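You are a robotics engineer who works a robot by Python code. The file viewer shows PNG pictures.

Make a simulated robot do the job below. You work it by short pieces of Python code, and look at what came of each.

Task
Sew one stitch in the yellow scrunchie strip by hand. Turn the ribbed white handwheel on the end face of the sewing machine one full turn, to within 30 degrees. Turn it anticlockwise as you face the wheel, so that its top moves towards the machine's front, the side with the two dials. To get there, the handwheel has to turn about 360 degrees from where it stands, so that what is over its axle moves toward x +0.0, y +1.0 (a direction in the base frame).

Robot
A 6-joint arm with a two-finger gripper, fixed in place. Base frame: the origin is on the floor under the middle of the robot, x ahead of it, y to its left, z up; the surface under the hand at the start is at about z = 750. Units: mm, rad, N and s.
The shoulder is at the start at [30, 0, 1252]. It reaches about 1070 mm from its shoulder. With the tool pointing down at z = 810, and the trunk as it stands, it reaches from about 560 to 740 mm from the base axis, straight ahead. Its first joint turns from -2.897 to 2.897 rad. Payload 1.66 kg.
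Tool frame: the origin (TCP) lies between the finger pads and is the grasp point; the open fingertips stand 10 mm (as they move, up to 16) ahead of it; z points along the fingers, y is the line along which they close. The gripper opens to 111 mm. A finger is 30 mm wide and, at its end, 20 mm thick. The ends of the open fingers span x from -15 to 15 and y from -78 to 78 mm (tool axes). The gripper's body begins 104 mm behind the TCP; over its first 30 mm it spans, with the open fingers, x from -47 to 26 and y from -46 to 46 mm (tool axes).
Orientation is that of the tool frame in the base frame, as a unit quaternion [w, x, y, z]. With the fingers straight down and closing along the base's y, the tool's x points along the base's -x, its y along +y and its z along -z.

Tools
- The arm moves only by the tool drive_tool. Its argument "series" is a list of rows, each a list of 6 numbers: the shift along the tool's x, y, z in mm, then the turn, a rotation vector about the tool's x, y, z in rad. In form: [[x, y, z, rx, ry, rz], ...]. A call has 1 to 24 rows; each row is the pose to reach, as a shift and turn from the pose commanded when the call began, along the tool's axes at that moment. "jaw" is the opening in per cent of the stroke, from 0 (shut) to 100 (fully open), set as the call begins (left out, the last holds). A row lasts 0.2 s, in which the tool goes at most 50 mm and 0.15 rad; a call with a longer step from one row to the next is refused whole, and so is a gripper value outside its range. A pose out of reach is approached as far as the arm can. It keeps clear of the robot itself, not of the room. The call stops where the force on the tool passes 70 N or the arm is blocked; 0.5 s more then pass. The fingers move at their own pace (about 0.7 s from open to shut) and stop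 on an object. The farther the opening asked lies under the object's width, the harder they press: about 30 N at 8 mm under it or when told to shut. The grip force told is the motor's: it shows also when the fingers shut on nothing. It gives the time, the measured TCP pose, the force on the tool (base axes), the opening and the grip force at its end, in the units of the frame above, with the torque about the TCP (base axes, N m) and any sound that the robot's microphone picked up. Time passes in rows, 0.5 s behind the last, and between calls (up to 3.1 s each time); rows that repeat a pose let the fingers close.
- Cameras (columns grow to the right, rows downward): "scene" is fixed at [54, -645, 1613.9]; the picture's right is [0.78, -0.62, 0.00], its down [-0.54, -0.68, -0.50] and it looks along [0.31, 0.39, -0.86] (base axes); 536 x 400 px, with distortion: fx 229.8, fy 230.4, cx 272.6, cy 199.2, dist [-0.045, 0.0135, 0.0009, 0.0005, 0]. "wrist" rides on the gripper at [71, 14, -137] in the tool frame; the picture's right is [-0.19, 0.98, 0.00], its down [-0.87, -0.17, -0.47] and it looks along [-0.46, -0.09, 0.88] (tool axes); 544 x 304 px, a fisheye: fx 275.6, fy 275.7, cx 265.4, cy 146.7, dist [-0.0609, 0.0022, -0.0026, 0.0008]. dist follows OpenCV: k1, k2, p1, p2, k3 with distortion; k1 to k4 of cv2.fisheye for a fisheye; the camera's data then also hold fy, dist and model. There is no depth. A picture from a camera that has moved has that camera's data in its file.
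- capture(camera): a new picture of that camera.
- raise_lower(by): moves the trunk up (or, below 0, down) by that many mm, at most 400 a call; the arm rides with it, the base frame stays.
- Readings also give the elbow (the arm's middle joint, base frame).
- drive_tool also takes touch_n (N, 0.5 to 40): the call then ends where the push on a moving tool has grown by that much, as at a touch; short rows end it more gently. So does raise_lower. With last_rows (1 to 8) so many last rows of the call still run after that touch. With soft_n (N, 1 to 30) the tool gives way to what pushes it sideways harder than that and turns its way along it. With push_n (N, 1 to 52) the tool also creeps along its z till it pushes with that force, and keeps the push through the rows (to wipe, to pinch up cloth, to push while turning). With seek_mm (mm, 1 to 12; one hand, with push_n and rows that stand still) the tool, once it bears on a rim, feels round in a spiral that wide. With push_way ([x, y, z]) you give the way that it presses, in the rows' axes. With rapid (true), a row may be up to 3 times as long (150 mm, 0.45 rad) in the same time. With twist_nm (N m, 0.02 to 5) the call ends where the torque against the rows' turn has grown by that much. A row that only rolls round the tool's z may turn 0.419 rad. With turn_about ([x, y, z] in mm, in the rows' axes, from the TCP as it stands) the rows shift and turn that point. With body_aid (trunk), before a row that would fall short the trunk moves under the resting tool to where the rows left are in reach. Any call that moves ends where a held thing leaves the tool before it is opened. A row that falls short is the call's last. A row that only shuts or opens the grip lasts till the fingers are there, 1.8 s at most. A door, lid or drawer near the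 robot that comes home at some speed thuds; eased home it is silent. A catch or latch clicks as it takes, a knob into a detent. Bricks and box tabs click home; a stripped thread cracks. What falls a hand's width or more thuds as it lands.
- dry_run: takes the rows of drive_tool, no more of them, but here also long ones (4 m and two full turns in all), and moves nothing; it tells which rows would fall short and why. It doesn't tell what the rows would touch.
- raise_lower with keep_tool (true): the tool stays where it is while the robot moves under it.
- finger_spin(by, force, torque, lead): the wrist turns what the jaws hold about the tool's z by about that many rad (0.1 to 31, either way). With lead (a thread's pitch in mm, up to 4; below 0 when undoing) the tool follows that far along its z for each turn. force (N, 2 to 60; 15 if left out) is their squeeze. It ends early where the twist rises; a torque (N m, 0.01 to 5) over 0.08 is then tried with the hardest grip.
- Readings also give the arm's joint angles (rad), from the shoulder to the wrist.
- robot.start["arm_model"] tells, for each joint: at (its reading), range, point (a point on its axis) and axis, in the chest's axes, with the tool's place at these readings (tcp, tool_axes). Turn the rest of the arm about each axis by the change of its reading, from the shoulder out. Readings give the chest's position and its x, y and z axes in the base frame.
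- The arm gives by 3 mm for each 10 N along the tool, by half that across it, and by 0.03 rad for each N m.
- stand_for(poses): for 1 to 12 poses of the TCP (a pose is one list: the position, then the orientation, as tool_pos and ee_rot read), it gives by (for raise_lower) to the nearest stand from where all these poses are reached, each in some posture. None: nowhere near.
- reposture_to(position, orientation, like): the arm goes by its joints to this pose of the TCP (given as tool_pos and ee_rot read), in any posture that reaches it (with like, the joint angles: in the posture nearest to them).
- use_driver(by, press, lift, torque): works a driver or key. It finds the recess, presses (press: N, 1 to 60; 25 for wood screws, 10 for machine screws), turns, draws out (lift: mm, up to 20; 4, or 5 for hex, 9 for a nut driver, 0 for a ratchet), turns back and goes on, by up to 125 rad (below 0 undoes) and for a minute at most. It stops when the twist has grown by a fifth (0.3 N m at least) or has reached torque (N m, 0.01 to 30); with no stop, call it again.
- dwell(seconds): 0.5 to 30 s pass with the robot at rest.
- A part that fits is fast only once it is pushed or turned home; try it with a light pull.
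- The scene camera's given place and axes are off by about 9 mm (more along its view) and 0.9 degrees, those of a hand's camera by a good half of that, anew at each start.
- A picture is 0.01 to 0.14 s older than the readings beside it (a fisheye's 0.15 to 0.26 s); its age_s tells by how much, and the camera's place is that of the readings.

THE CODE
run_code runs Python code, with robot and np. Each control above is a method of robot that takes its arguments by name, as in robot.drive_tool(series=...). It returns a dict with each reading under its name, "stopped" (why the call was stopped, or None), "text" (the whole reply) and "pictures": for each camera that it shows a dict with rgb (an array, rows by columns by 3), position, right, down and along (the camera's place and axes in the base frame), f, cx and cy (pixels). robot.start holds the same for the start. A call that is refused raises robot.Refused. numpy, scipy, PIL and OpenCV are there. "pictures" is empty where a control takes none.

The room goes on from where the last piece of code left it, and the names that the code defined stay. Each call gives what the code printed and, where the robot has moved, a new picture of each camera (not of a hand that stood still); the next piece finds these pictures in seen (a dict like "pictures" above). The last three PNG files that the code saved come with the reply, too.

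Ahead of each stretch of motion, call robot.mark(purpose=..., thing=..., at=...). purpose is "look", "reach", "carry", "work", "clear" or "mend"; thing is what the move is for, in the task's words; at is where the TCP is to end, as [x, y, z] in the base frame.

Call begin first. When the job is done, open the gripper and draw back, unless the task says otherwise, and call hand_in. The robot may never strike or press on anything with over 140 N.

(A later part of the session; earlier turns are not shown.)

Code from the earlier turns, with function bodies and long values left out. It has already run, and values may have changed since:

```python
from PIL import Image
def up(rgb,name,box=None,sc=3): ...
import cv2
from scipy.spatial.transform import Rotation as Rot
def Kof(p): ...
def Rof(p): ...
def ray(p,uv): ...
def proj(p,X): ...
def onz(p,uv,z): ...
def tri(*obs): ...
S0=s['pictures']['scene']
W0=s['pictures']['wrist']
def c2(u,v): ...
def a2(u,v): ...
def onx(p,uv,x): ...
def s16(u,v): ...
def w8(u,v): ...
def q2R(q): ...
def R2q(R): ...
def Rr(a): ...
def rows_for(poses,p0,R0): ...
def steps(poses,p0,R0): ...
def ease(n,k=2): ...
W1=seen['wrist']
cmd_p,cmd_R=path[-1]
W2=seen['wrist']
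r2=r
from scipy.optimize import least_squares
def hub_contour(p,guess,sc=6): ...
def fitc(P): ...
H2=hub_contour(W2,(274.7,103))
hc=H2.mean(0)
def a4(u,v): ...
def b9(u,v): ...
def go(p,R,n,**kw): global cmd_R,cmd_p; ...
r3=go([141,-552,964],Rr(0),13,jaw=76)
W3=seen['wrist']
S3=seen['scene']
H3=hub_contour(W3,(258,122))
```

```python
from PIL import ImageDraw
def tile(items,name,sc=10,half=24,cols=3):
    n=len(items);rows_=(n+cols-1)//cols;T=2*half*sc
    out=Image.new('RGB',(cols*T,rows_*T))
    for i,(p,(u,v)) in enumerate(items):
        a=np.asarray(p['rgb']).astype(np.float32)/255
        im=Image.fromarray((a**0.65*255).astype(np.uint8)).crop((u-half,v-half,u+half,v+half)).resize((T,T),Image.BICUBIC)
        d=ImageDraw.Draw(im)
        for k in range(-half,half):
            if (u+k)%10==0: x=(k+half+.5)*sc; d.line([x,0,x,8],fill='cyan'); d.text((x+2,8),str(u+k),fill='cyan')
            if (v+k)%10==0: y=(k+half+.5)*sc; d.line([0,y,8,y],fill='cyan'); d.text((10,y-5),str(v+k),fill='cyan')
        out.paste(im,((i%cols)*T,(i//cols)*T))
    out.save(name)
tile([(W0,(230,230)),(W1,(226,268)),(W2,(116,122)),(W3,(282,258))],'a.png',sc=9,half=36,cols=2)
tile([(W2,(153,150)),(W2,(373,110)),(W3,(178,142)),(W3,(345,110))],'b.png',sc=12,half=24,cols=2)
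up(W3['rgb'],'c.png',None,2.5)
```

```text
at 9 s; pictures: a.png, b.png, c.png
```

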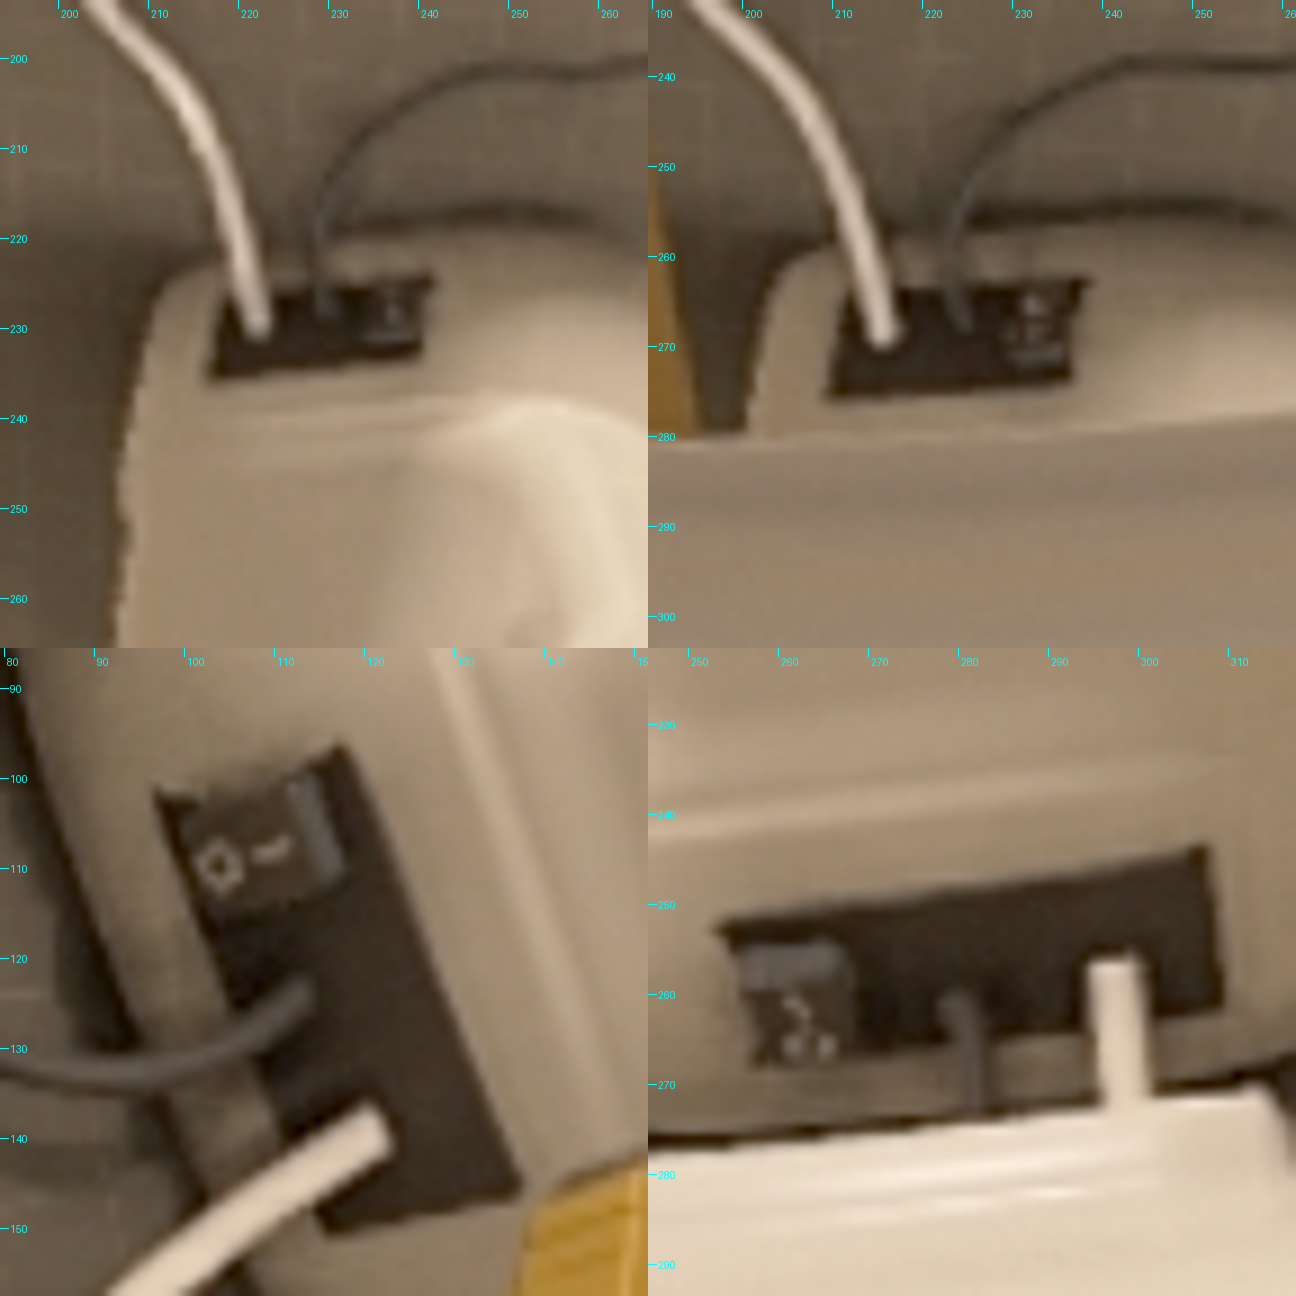

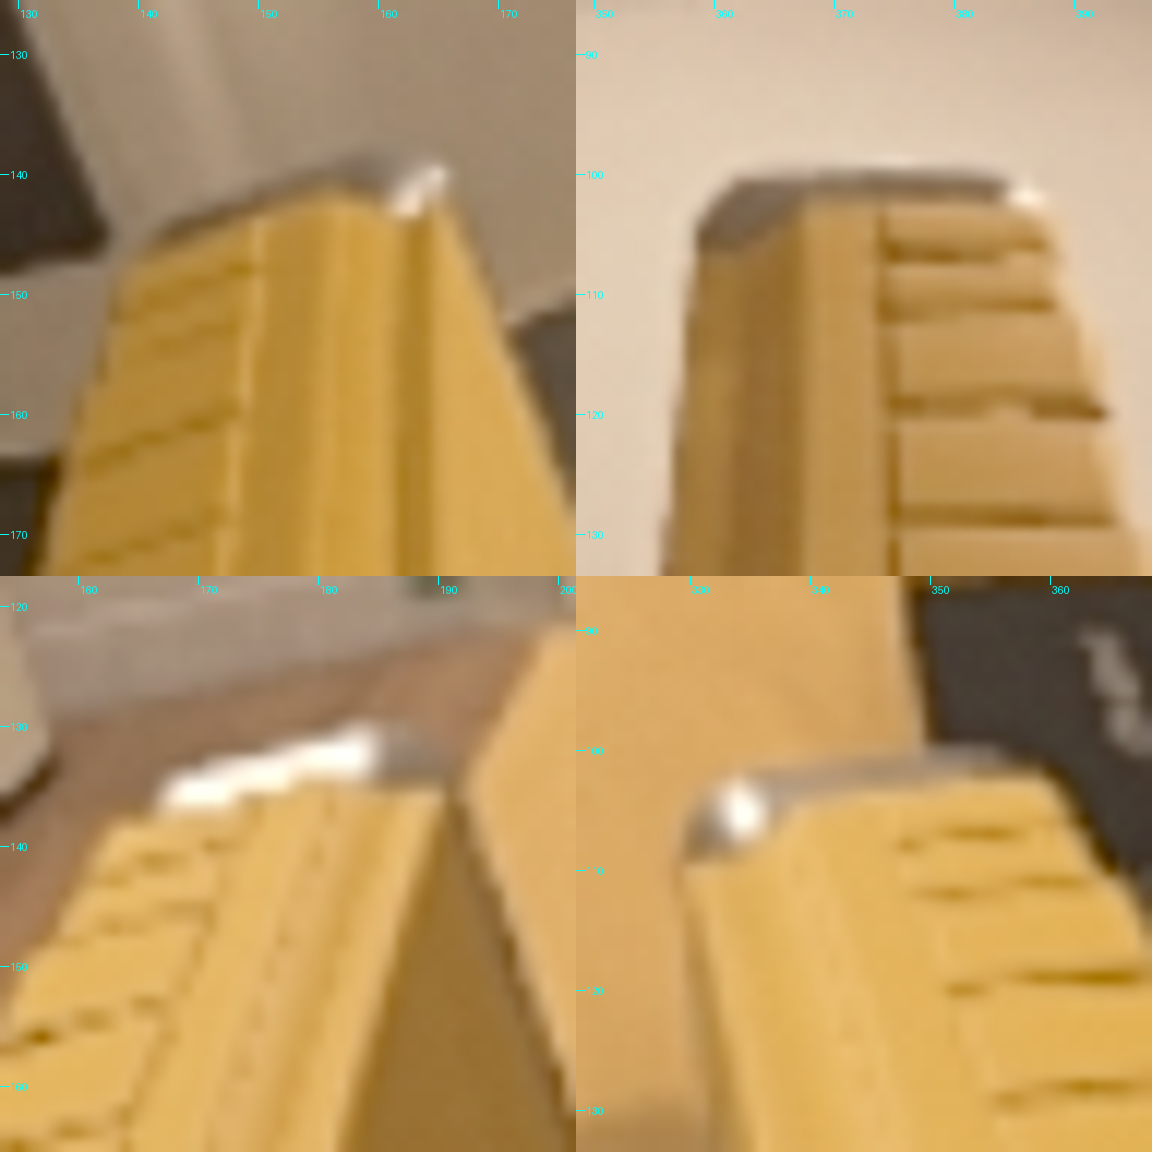

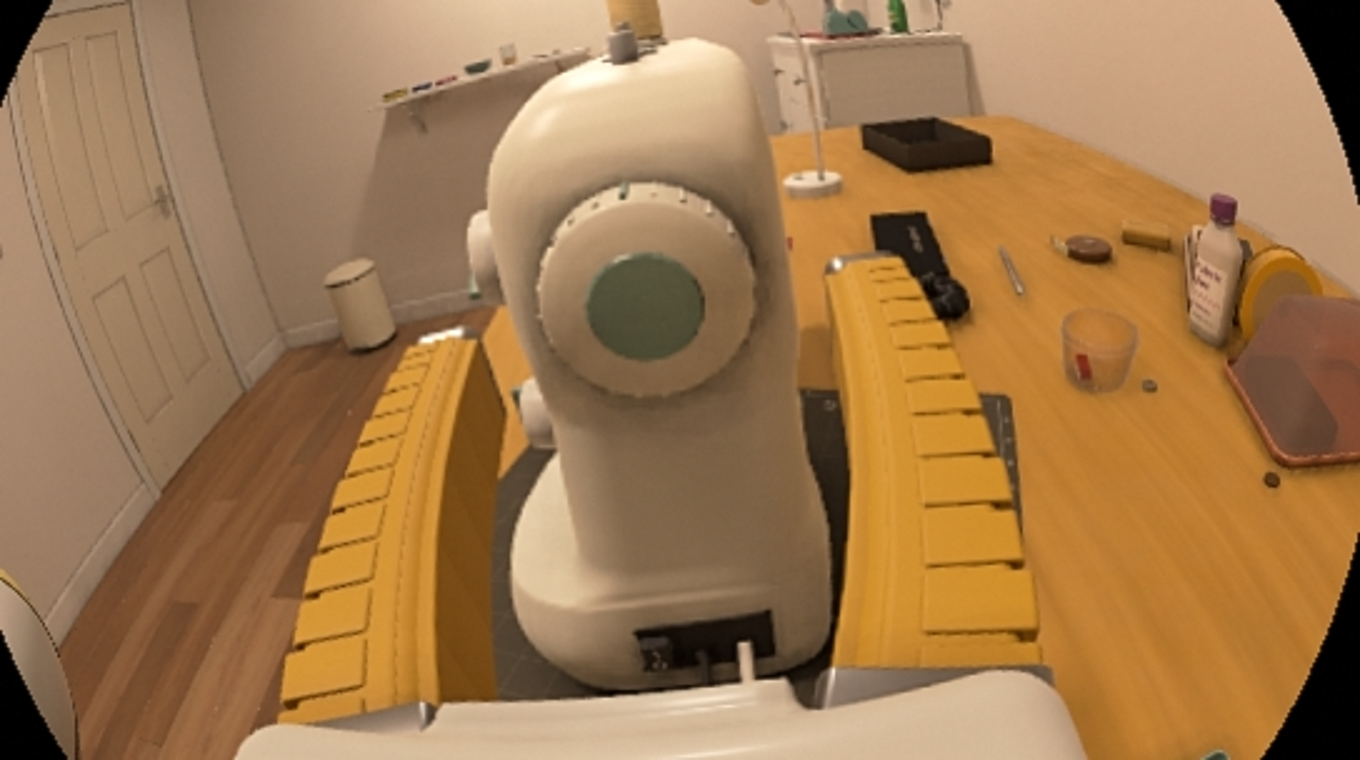

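```python
tile([(W2,(222,215)),(W3,(446,148)),(S0,(398,318)),(W2,(262,250)),(W3,(490,90)),(S0,(462,356)),(W2,(190,190)),(W3,(396,165)),(S0,(372,292))],'a.png',sc=7,half=30,cols=3)
up(W2['rgb'],'b.png',None,2.5)
```

```text
at 9 s; pictures: a.png, b.png
```

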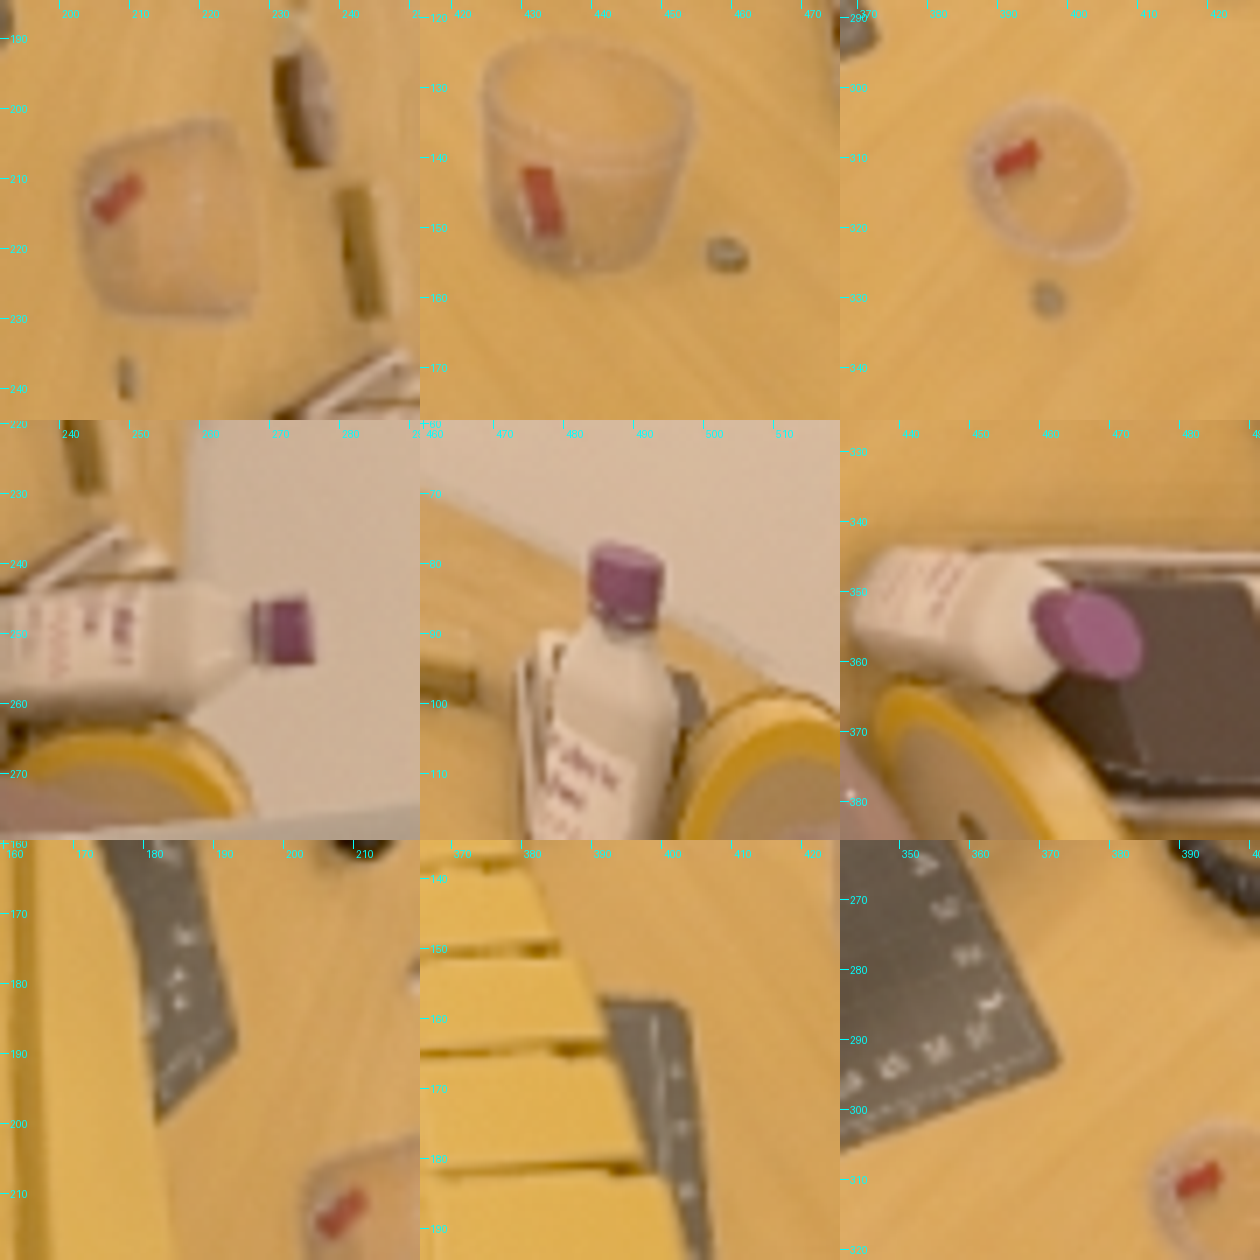

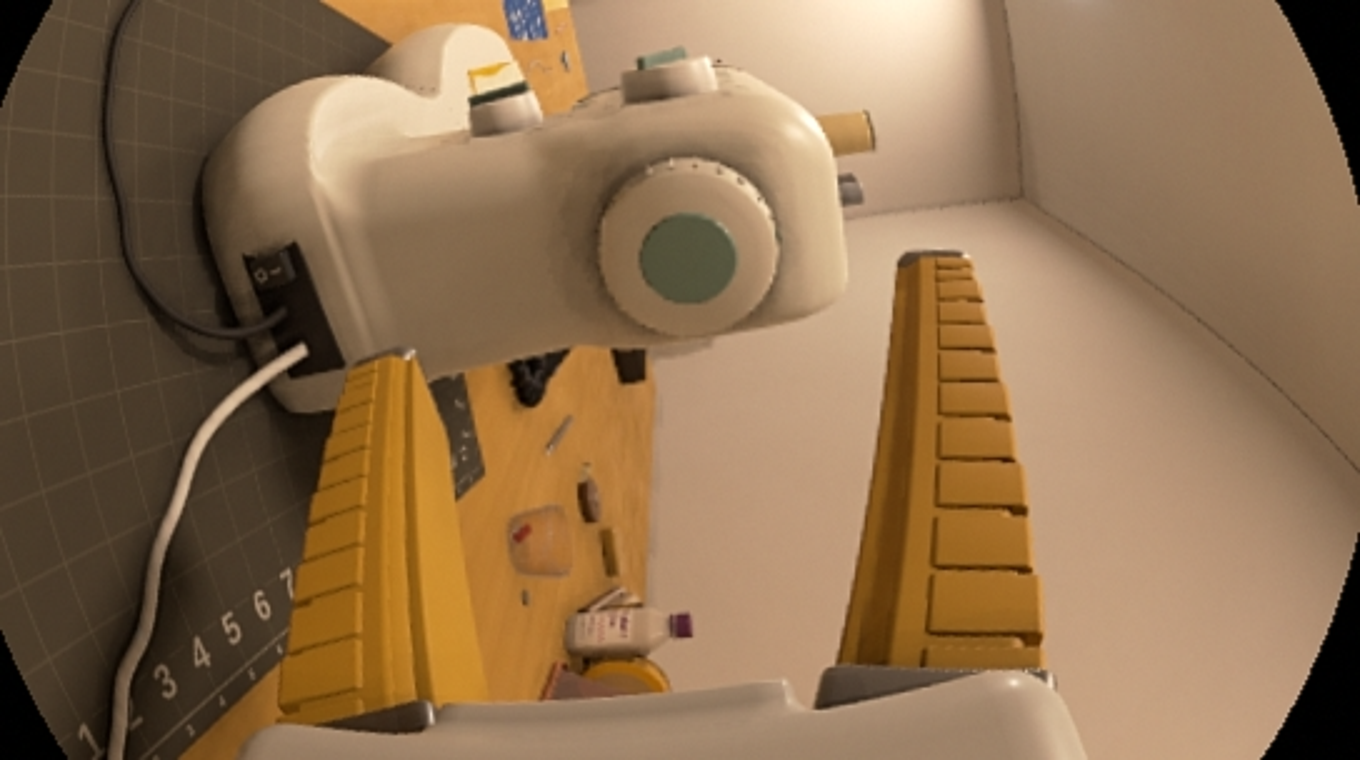

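```python
def T(u,v,x,y,sc,half):  # tile pixel -> image pixel
    t=2*half*sc; return (u-half+((x%t)+.5)/sc-.5, v-half+((y%t)+.5)/sc-.5)
A0=lambda x,y:T(230,230,x,y,9,36);A1=lambda x,y:T(226,268,x,y,9,36);A2=lambda x,y:T(116,122,x,y,9,36);A3=lambda x,y:T(282,258,x,y,9,36)
B=lambda u,v,x,y:T(u,v,x,y,7,30)
cams={'W0':W0,'W1':W1,'W2':W2,'W3':W3,'S':S0}
feat={
 'p_tb':{'W0':A0(206,381),'W1':A1(825,402),'W2':A2(524,1196),'W3':A3(1210,843)},
 'p_tf':{'W0':A0(421,359),'W1':A1(1071,384),'W2':A2(344,741),'W3':A3(714,922)},
 'p_bf':{'W0':A0(436,274),'W1':A1(1090,277),'W2':A2(152,788),'W3':A3(752,1070)},
 'p_bb':{'W2':A2(328,1237),'W3':A3(1225,1006)},
 'plug':{'W0':A0(259,332),'W1':A1(884,342),'W2':A2(382,1126),'W3':A3(1113,962)},
 'red':{'W2':B(222,215,118,198),'W3':B(446,148,543,201),'S':B(398,318,1016,158)},
 'btn':{'W2':B(222,215,127,379),'W3':B(446,148,727,255),'S':B(398,318,1048,299)},
 'cap':{'W2':B(262,250,313,630),'W3':B(490,90,628,553),'S':B(462,356,1105,635)},
 'mat3':{'W2':B(190,190,238,1049),'W3':B(396,165,688,1001),'S':B(372,292,1063,1063)},
 'mat1':{'S':c2(560,600),'W0':c2(840,418)},
 'mat2':{'S':c2(617,850),'W0':c2(426,360)},
 'pen':{'S':c2(522,829),'W0':c2(507,246)},
 'spool':{'S':c2(382,830),'W0':c2(587,46)},
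}
F2=lambda u,v,x,y:T(u,v,x,y,12,24)
# mirror pairs on the fingers (view, left px, right px)
pairs=[('W2',F2(153,150,255,222),F2(373,110,884,204)),('W2',F2(153,150,243,408),F2(373,110,892,408)),('W2',F2(153,150,230,514),F2(373,110,895,515)),('W2',F2(153,150,125,265),F2(373,110,1045,209)),
       ('W3',F2(178,142,447,790),F2(345,110,686,863)),('W3',F2(178,142,110,828),F2(345,110,1050,772)),('W3',F2(178,142,162,1003),F2(345,110,950,990))]
tools={'W2':(np.array(r2['tool_pos']),q2R(r2['ee_rot'])),'W3':(np.array(r3['tool_pos']),q2R(r3['ee_rot']))}
def adj(p,d):
    R=Rof(p);q=dict(p);q['position']=p['position']+R@d[:3];R2=R@Rot.from_rotvec(d[3:]).as_matrix()
    q['right'],q['down'],q['along']=R2.T;return q
hubs={'W2':H2,'W3':H3}
def solve(usepairs=True):
    names=list(feat);X0=[tri(*[(cams[c],uv) for c,uv in feat[n].items()])[0] for n in names]
    x0=np.r_[np.zeros(12),175,-549,962,16.3,0,0,np.ravel(X0),np.tile([15,60,0.],len(pairs))]
    def res(x,det=False):
        C={c:adj(p,x[6:12] if c=='S' else x[:6]) for c,p in cams.items()}
        o=[x[:3]/3.5,x[3:6]/.006,x[6:9]/6,x[9:12]/.01,x[16:17]/.03,x[17:18]/.003];D={}
        for i,n in enumerate(names):
            X=x[18+3*i:21+3*i]
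            for c,uv in feat[n].items():
                e=proj(C[c],X)[0]-uv;D[n,c]=e;o.append(e/.5)
        Rw=Rot.from_rotvec([0,x[17],x[16]]);nrm=Rw.apply([1,0,0])
        for c,H in hubs.items():
            d=np.array([ray(C[c],uv) for uv in H[::3]]);P=C[c]['position']+d*(((x[12:15]-C[c]['position'])@nrm)/(d@nrm))[:,None]
            e=np.linalg.norm(P-x[12:15],axis=1)-x[15];o.append(e/.4);D['hub',c]=np.std(e)
        e=proj(C['S'],x[12:15])[0]-s16(340,552);o.append(e/.6);D['hub','S']=e
        k=18+3*len(names)
        for j,(c,l,r_) in enumerate(pairs):
            f=x[k+3*j:k+3*j+3];tp,tR=tools[c]
            e=np.r_[proj(C[c],tp+tR.apply(f*[1,-1,1]))[0]-l,proj(C[c],tp+tR.apply(f))[0]-r_];D['f',j]=(e,f)
            o.append(e/(.6 if usepairs else 100));o.append([(f[0]-15)/4])
        return D if det else np.concatenate(o)
    o=least_squares(res,x0,loss='soft_l1',x_scale='jac');cov=np.linalg.inv(o.jac.T@o.jac)
    return o.x,np.sqrt(np.diag(cov)),res(o.x,True),names
for upair in (False,True):
    x,sd,D,names=solve(upair);print('wrist',x[:6],'scene',x[6:12],'\nhub',x[12:18],sd[12:18])
for k,v in D.items():print(k,v)
for i,n in enumerate(names):print(n,x[18+3*i:21+3*i])
```

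```text
wrist [ 2.76  -0.843 -7.126 -0.002 -0.006 -0.003] scene [ 1.961  1.675 -3.978 -0.003 -0.012 -0.001] 
hub [ 171.371 -548.68   965.208   16.42     0.013   -0.   ] [1.869 0.207 0.147 0.184 0.019 0.003]
wrist [ 2.714 -0.222 -6.636 -0.002 -0.006  0.001] scene [ 2.651  4.443 -0.81  -0.001 -0.015  0.001] 
hub [ 169.526 -548.809  965.253   16.248    0.009   -0.   ] [1.482 0.174 0.145 0.147 0.018 0.003]
('p_tb', 'W0') [-0.415  0.21 ]
('p_tb', 'W1') [ 0.286 -0.132]
('p_tb', 'W2') [ 0.199 -0.474]
('p_tb', 'W3') [0.302 0.391]
('p_tf', 'W0') [-0.151 -0.226]
('p_tf', 'W1') [0.395 0.087]
('p_tf', 'W2') [ 0.215 -0.129]
('p_tf', 'W3') [0.193 0.193]
('p_bf', 'W0') [ 0.051 -0.09 ]
('p_bf', 'W1') [0.433 0.295]
('p_bf', 'W2') [-0.002  0.327]
('p_bf', 'W3') [-0.074  0.002]
('p_bb', 'W2') [ 0.119 -0.261]
('p_bb', 'W3') [0.205 0.207]
('plug', 'W0') [-0.522 -0.179]
('plug', 'W1') [0.215 0.017]
('plug', 'W2') [-0.088  0.111]
('plug', 'W3') [-0.152 -0.202]
('red', 'W2') [-0.277  0.145]
('red', 'W3') [ 0.114 -0.278]
('red', 'S') [-0.093 -0.232]
('btn', 'W2') [-0.238  0.307]
('btn', 'W3') [-0.029 -0.272]
('btn', 'S') [-0.044 -0.181]
('cap', 'W2') [-0.509  0.058]
('cap', 'W3') [ 0.036 -0.474]
('cap', 'S') [-0.06   0.045]
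('mat3', 'W2') [0.004 0.125]
('mat3', 'W3') [-0.287 -0.035]
('mat3', 'S') [0.067 0.224]
('mat1', 'S') [-0.057 -0.232]
('mat1', 'W0') [-0.121 -0.044]
('mat2', 'S') [-0.071  1.065]
('mat2', 'W0') [0.416 0.178]
('pen', 'S') [ 0.047 -0.421]
('pen', 'W0') [-0.21  -0.115]
('spool', 'S') [-0.02   0.096]
('spool', 'W0') [0.049 0.036]
('hub', 'W2') 0.2788415351304682
('hub', 'W3') 0.2871786216975888
('hub', 'S') [0.432 0.191]
('f', 0) (array([-0.12 , -0.304, -0.012,  0.271]), array([12.806, 70.959,  3.99 ]))
('f', 1) (array([-0.081, -0.043, -0.055,  0.034]), array([ 11.61 ,  63.623, -16.096]))
('f', 2) (array([-0.114, -0.3  , -0.012,  0.26 ]), array([ 11.838,  59.802, -26.683]))
('f', 3) (array([-0.034,  0.214, -0.093, -0.202]), array([12.076, 79.493,  2.779]))
('f', 4) (array([-0.129, -0.484,  0.011,  0.439]), array([12.898, 42.545,  4.432]))
('f', 5) (array([-0.083, -0.559,  0.061,  0.501]), array([15.143, 61.347,  3.246]))
('f', 6) (array([-0.036, -0.396,  0.073,  0.361]), array([ 16.104,  48.939, -21.319]))
p_tb [ 189.869 -569.796  812.422]
p_tf [ 187.734 -510.012  812.818]
p_bf [ 187.323 -507.594  782.268]
p_bb [ 188.157 -568.776  781.524]
plug [ 185.702 -555.794  798.493]
red [ 398.878 -844.708  764.529]
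btn [ 365.329 -894.434  755.952]
cap [  417.888 -1016.122   886.053]
mat3 [ 391.038 -771.168  758.422]
mat1 [  87.441 -274.532  753.944]
mat2 [ -38.643 -612.296  758.059]
pen [-120.864 -513.436  759.221]
spool [-255.241 -414.29   799.566]
at 9 s; pictures: none, as the robot has not moved
```

```python
dW,dS=x[:6].copy(),x[6:12].copy();hub=x[12:15].copy()
CW2,CW3,CS=adj(W2,dW),adj(W3,dW),adj(S3,dS)
def overlay(p,box,sc,circs,name,pts=()):
    im=Image.fromarray(np.asarray(p['rgb']).astype(np.uint8)).crop(box);im=im.resize((im.width*sc,im.height*sc),Image.BICUBIC);d=ImageDraw.Draw(im)
    for (xx,rad,col) in circs:
        a=np.linspace(0,2*np.pi,72,endpoint=False)
        uv=proj(p,np.c_[np.full(72,xx),hub[1]+rad*np.cos(a),hub[2]+rad*np.sin(a)])
        for u,v in (uv-box[:2]+.5)*sc: d.ellipse([u-1.5,v-1.5,u+1.5,v+1.5],fill=col)
    for X in pts:
        u,v=(proj(p,X)[0]-box[:2]+.5)*sc; d.ellipse([u-3,v-3,u+3,v+3],fill='magenta')
    im.save(name)
circs=[(hub[0],16.3,'yellow'),(172,29.5,'red'),(180,30.5,'blue'),(190,30.5,'lime')]
overlay(CW3,(200,55,320,175),9,circs,'a.png')
overlay(CW2,(220,45,340,155),9,circs,'b.png')
tp,tR=tools['W3']
overlay(CS,(255,240,315,300),16,circs,'c.png',[tp+tR.apply([13,sy*yy,zz]) for sy in(1,-1) for yy,zz in((42,10),(60,10))])
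def c9(u,v): return (200+(u+.5)/9-.5,55+(v+.5)/9-.5)
def rad_hit(p,uv,rad):
    d=ray(p,uv);o=p['position']-hub;a=d[1]**2+d[2]**2;b=2*(o[1]*d[1]+o[2]*d[2]);c=o[1]**2+o[2]**2-rad**2
    t=(-b-np.sqrt(b*b-4*a*c))/(2*a);return p['position']+t*d
for rad in (30,31,32): print(rad,[rad_hit(CW3,c9(*uv),rad) for uv in((440,222),(452,155),(505,232),(505,160))])
print('ribs',tri((CW3,c9(343,243)),(CW2,b9(786,420))),tri((CW3,c9(252,305)),(CW2,b9(755,356))),tri((CW3,c9(138,545)),(CW2,b9(522,237))))
```

```text
30 [array([ 176.316, -548.418,  995.25 ]), array([ 200.018, -547.813,  995.236]), array([ 170.691, -553.54 ,  994.877]), array([ 194.804, -552.529,  995.021])]
31 [array([ 172.051, -548.93 ,  996.252]), array([ 195.142, -548.344,  996.249]), array([ 166.797, -553.908,  995.83 ]), array([ 190.336, -552.923,  995.978])]
32 [array([ 167.822, -549.438,  997.246]), array([ 190.312, -548.871,  997.253]), array([ 162.908, -554.276,  996.782]), array([ 185.879, -553.316,  996.934])]
ribs (array([ 176.56 , -540.901,  995.092]), [array([0., 0.]), array([ 0., -0.])]) (array([ 173.536, -533.465,  992.752]), [array([-0.2, -0.2]), array([-0.1,  0.2])]) (array([ 177.64 , -518.937,  973.98 ]), [array([0.2, 0.2]), array([ 0.2, -0.2])])
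at 9 s; pictures: a.png, b.png, c.png
```

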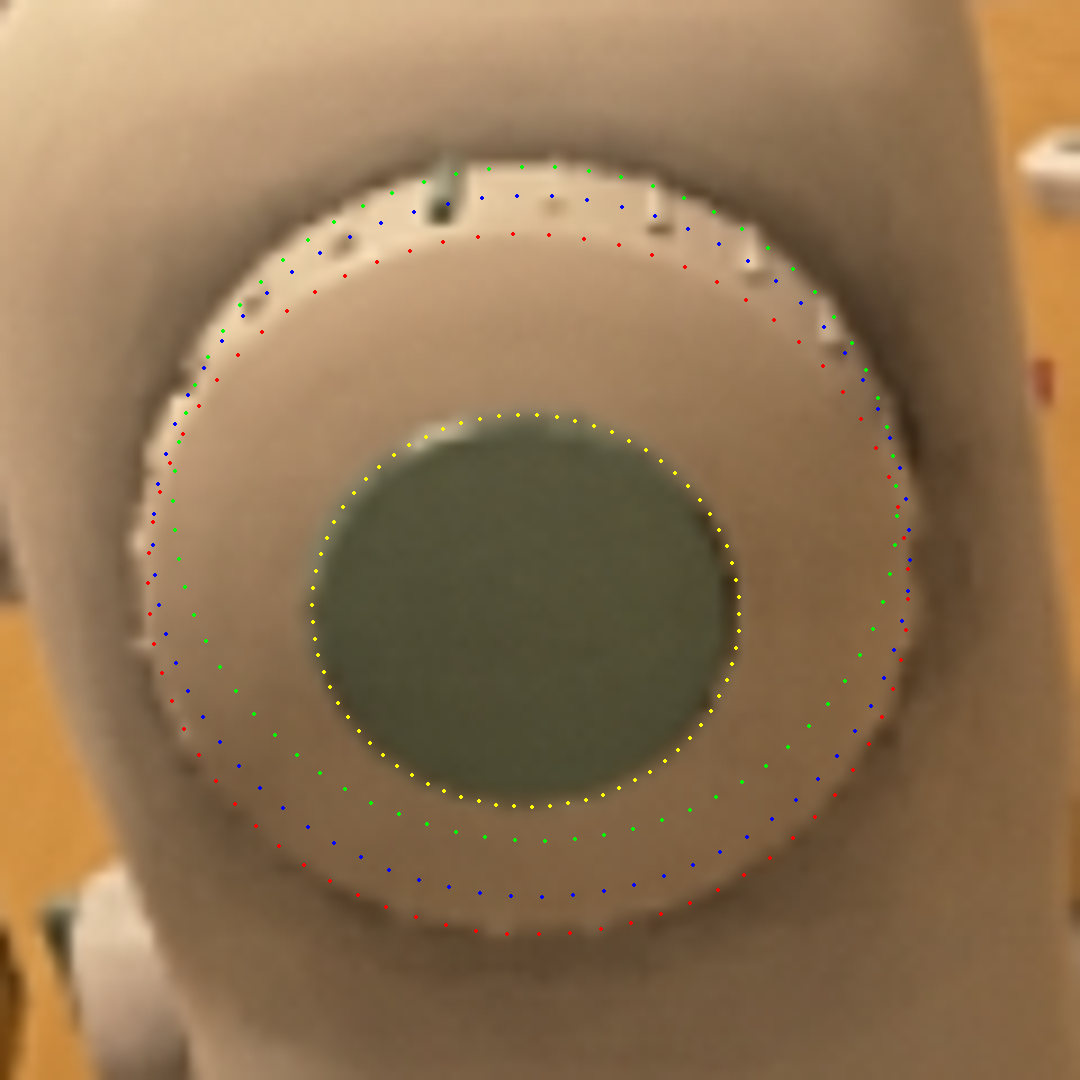

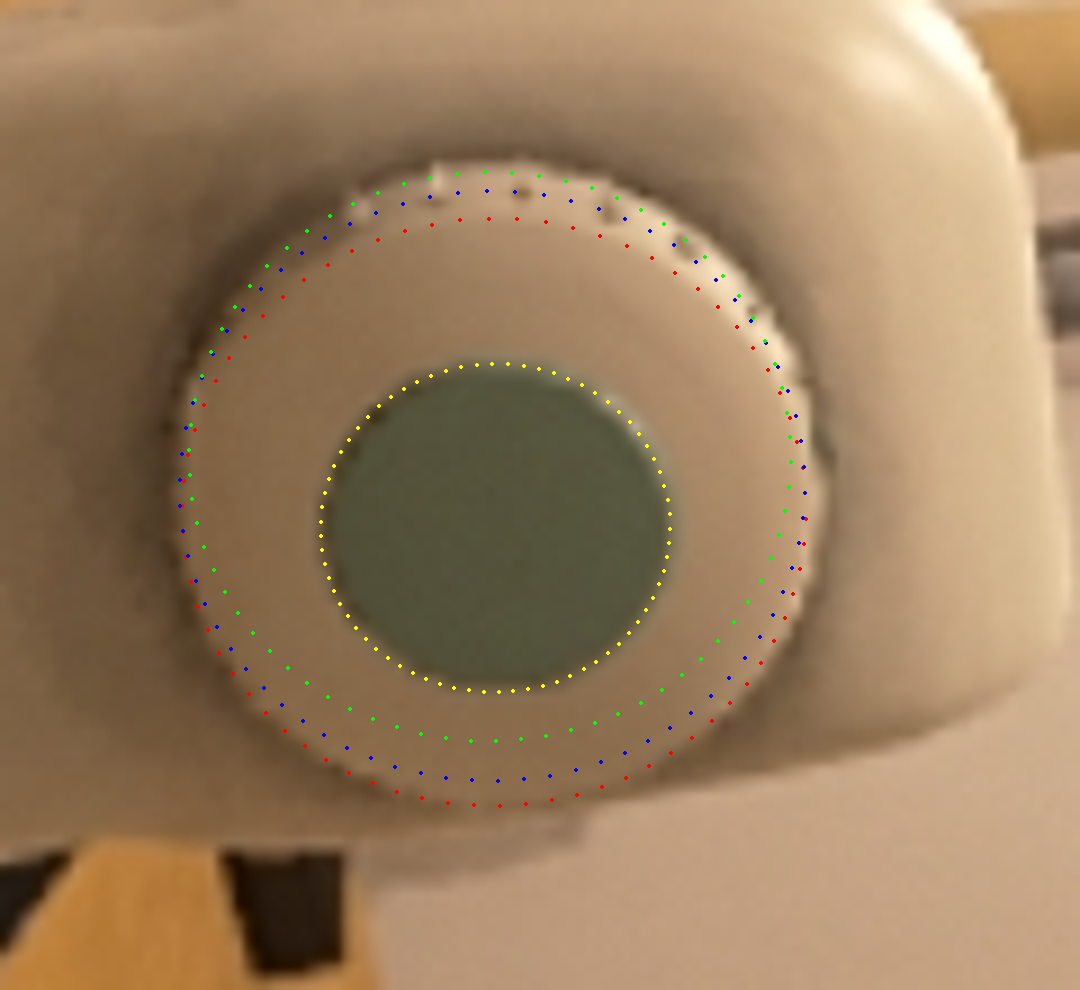

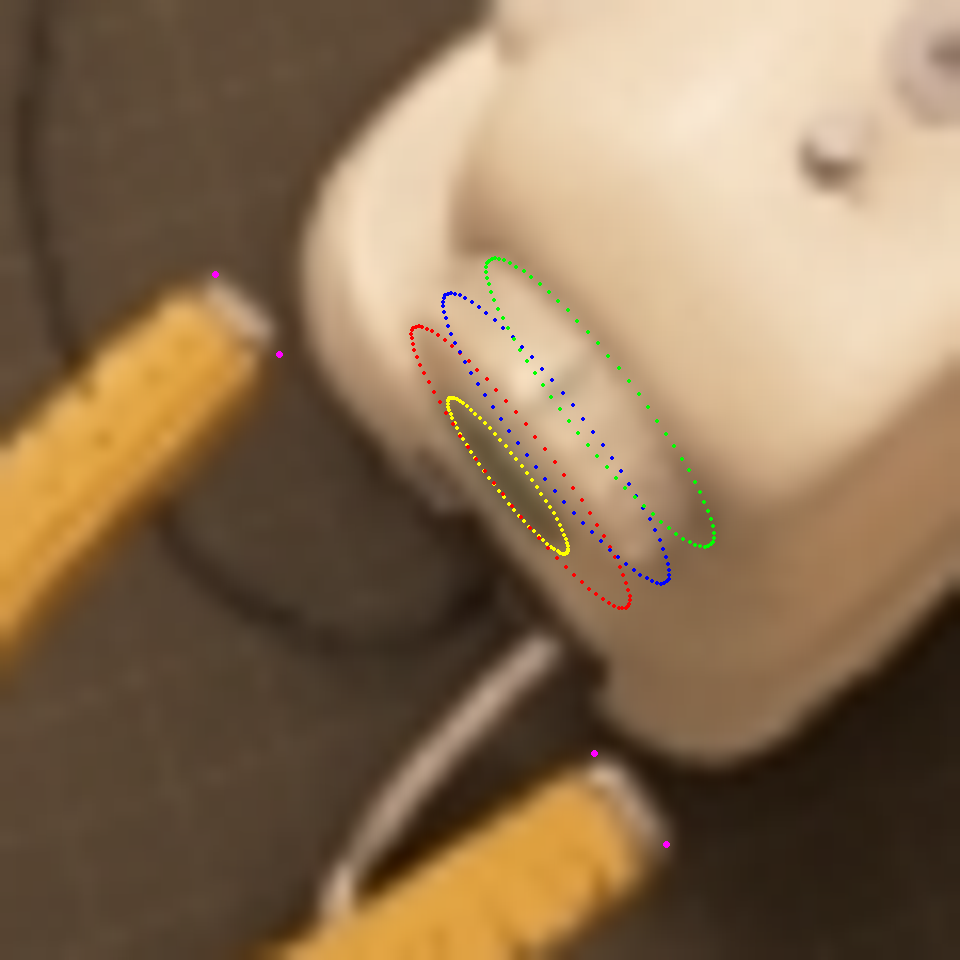

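```python
CS0=adj(S0,dS)
def ortho(p,z,xr,yr,res=.4):
    xs=np.arange(*xr,res);ys=np.arange(yr[1],yr[0],-res);X,Y=np.meshgrid(xs,ys)
    uv=proj(p,np.c_[X.ravel(),Y.ravel(),np.full(X.size,z)]).astype(np.float32)
    im=cv2.remap(np.asarray(p['rgb']).astype(np.uint8),uv[:,0].reshape(X.shape),uv[:,1].reshape(X.shape),cv2.INTER_CUBIC)
    im=Image.fromarray(im);d=ImageDraw.Draw(im)
    for yy in range(int(yr[0]),int(yr[1]),20): d.line([0,(yr[1]-yy)/res,im.width,(yr[1]-yy)/res],fill='cyan');d.text((2,(yr[1]-yy)/res),str(yy),fill='blue')
    for xx in range(int(xr[0]),int(xr[1]),40): d.line([(xx-xr[0])/res,0,(xx-xr[0])/res,im.height],fill='cyan');d.text(((xx-xr[0])/res,2),str(xx),fill='blue')
    return im
ortho(CS0,1015,(120,600),(-660,-440)).save('a.png')
```

```text
at 9 s; pictures: a.png
```

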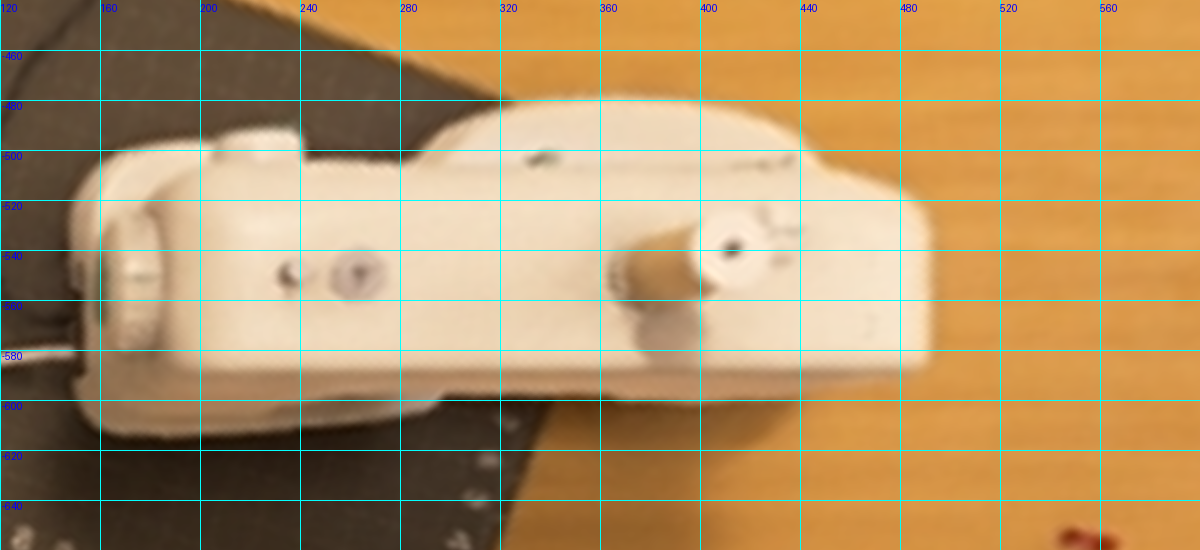

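```python
robot.mark(purpose="reach",thing="ribbed white handwheel",at=[171,-548.8,965.2])
r4=go([172,-548.6,965.7],Rr(0),7,jaw=70,touch_n=4,k=1)
```

```text
time: 11.4
tool_pos: [171.5, -547.5, 965.4]
ee_rot: [-0.001, 0.707, 0.001, 0.707]
ft_force: [0.0, 0.4, -0.3]
moment: [0.02, 0.0, 0.01]
opening: 77.5
gripper_force: 0.7
joint angles: [1.766, 1.14, 0.0, 2.789, 1.571, 1.77, 1.574]
elbow: [-35.6, -336.1, 1289.3]
joints allow a turn about the tool's z of: [1.396, -4.538]
trunk travel left (down, up): [-130.0, 460.0]
chest position: [0.2, -0.2, 1132.3]
chest axes: [[1.0, 0.0, 0.0], [0.0, 1.0, 0.0], [0.0, 0.0, 1.0]]
at 11 s; pictures: scene, wrist
```

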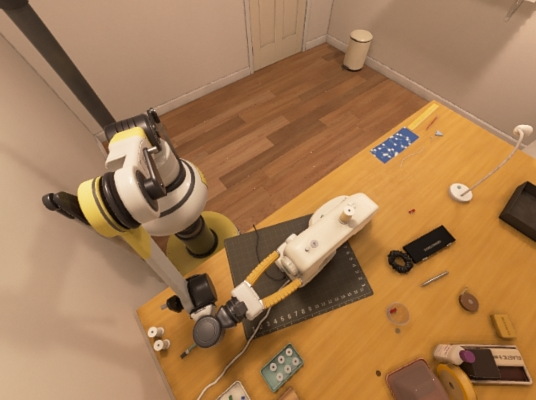

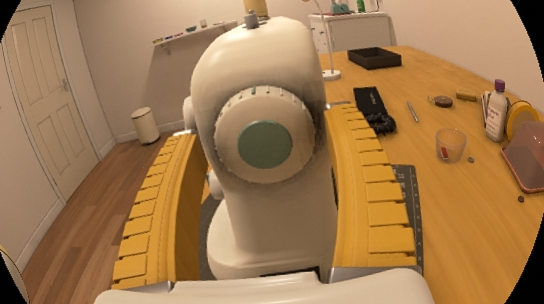

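```python
W4=seen['wrist'];S4=seen['scene']
H4=hub_contour(W4,(265,145));cams['W4']=W4;hubs['W4']=H4
x,sd,D,names=solve(True);print(x[:6],x[12:18],sd[12:18],[D['hub',c] for c in hubs])
dW,dS=x[:6].copy(),x[6:12].copy();hub=x[12:15].copy()
CW4=adj(W4,dW);print(fitc(np.array([onx(CW4,uv,hub[0])[1:] for uv in H4])))
overlay(CW4,(160,65,380,215),6,[(hub[0],x[15],'yellow'),(190,30.5,'lime')],'a.png')
up(S4['rgb'],'b.png',(250,235,320,305),14)
```

```text
[ 2.535 -0.667 -8.79  -0.    -0.005 -0.002] [ 172.867 -548.661  965.298   16.594    0.014   -0.001] [1.481 0.186 0.146 0.143 0.018 0.003] [np.float64(0.28843946845338125), np.float64(0.4253297389456923), np.float64(0.40396530138782427)]
(array([-548.692,  965.761,   16.497]), np.float64(0.30386277211040047))
at 11 s; pictures: a.png, b.png
```

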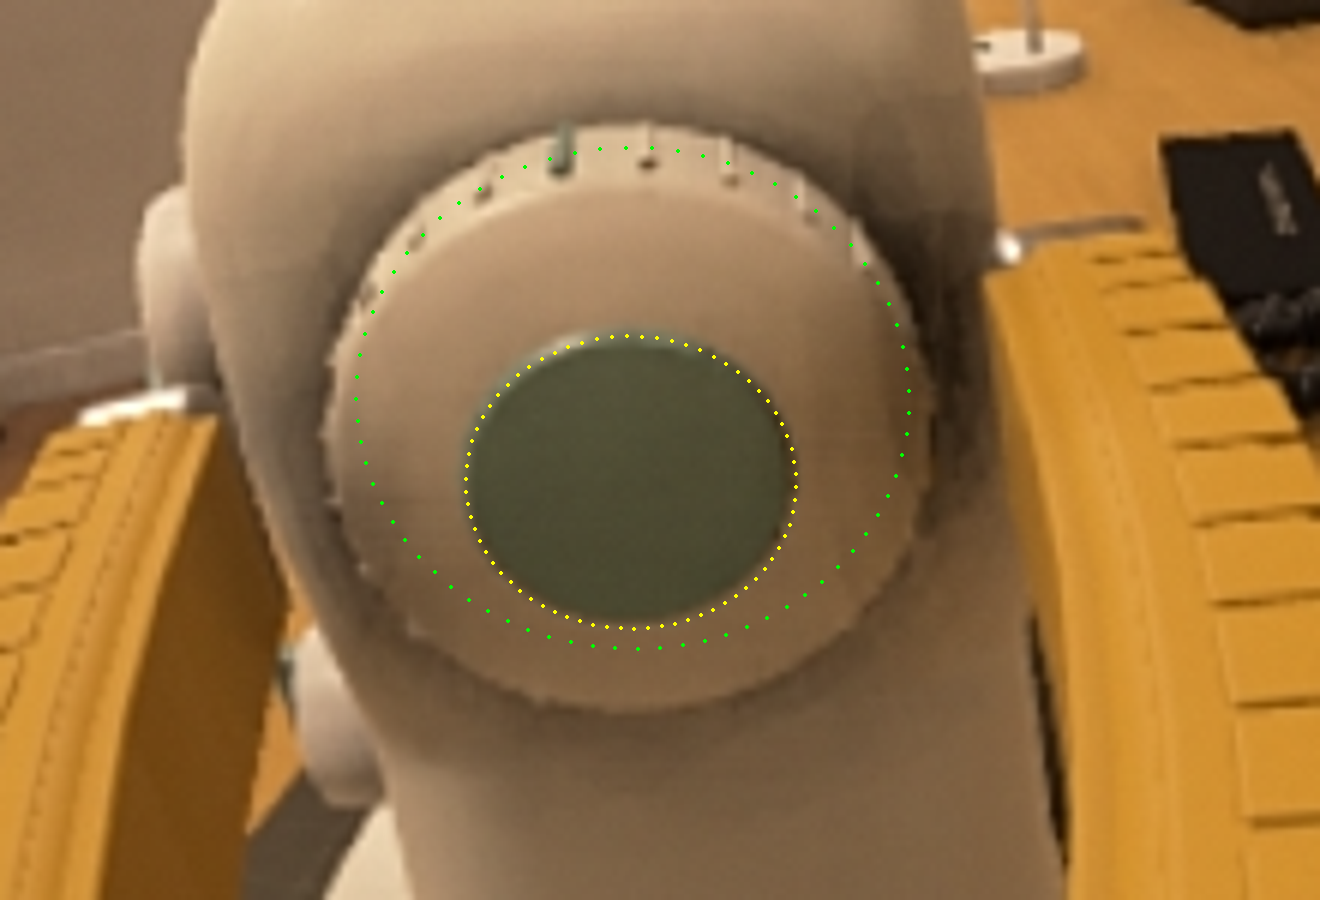

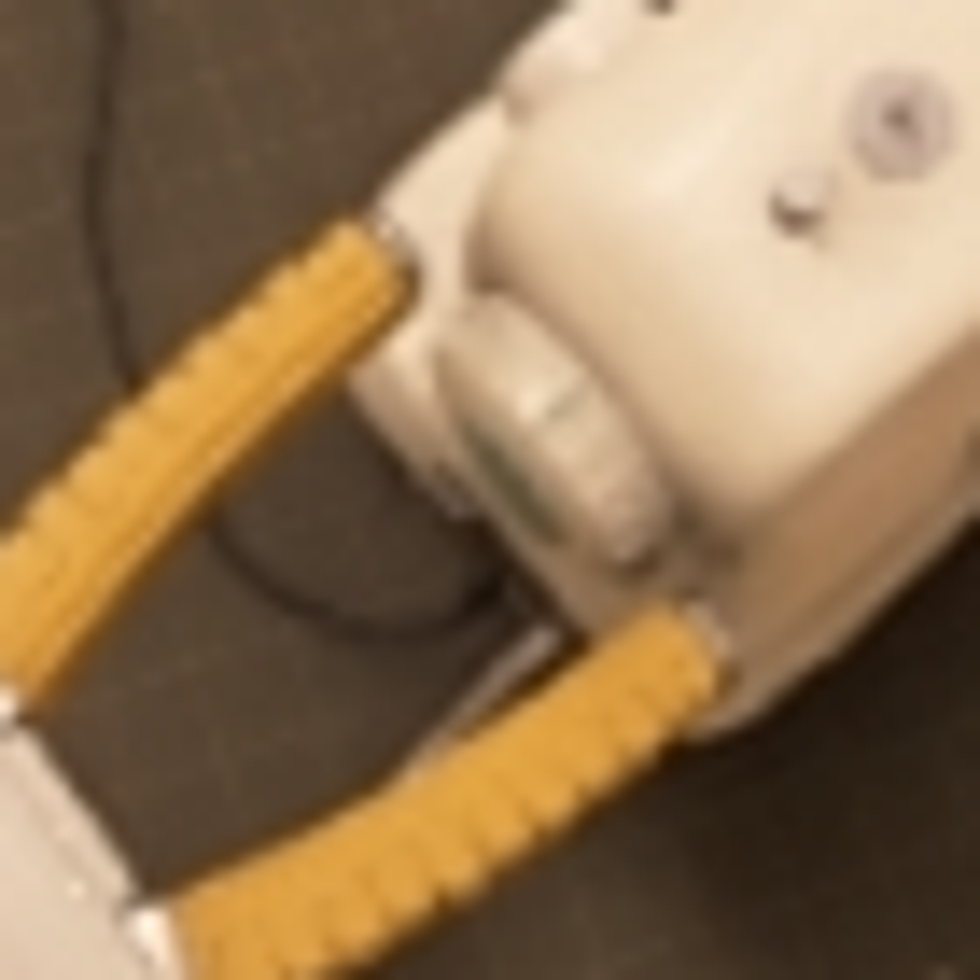

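```python
robot.mark(purpose="reach",thing="ribbed white handwheel",at=[174.5,-548.7,965.4])
tgt=cmd_p+np.array([3,-1.1,0.1])
row=rows_for([(tgt,cmd_R)],cmd_p,cmd_R)[0]
r5=robot.drive_tool(series=[row]*4,jaw=49);print(r5['text']);cmd_p=tgt
```

```text
time: 12.4
tool_pos: [172.9, -548.8, 965.2]
ee_rot: [-0.004, 0.707, 0.001, 0.707]
ft_force: [-0.6, 0.2, -0.4]
mean force: [-1.1, 0.48, 0.11]
moment: [-0.01, 0.03, -0.02]
opening: 57.5
gripper_force: 8.7
joint angles: [1.761, 1.14, 0.0, 2.789, 1.571, 1.766, 1.574]
elbow: [-35.4, -333.8, 1292.8]
joints allow a turn about the tool's z of: [1.396, -4.538]
trunk travel left (down, up): [-130.0, 460.0]
chest position: [0.2, -0.2, 1132.3]
chest axes: [[1.0, 0.0, 0.0], [0.0, 1.0, 0.0], [0.0, 0.0, 1.0]]
at 12 s; pictures: scene, wrist
```

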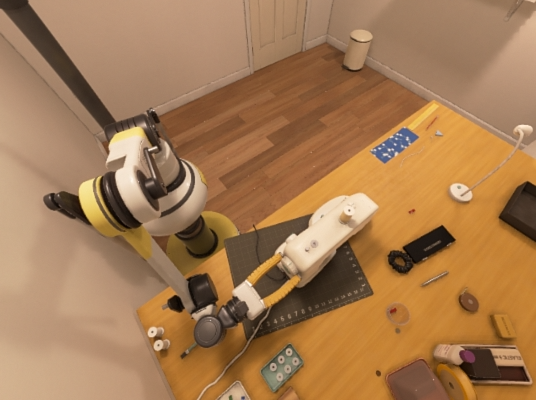

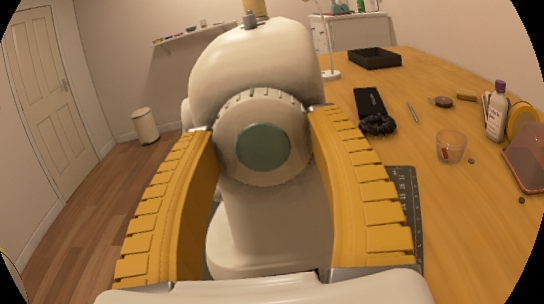

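```python
W5=seen['wrist'];S5=seen['scene']
up(W5['rgb'],'a.png',(160,65,380,215),6)
up(S5['rgb'],'b.png',(250,235,320,305),14)
turn=[[0,0,0,0,0,float(-np.pi*t)] for t in ease(16,2)]
print(robot.dry_run(series=turn)['text'])
```

```text
every row is in reach
at 12 s; pictures: scene, wrist, a.png, b.png
```

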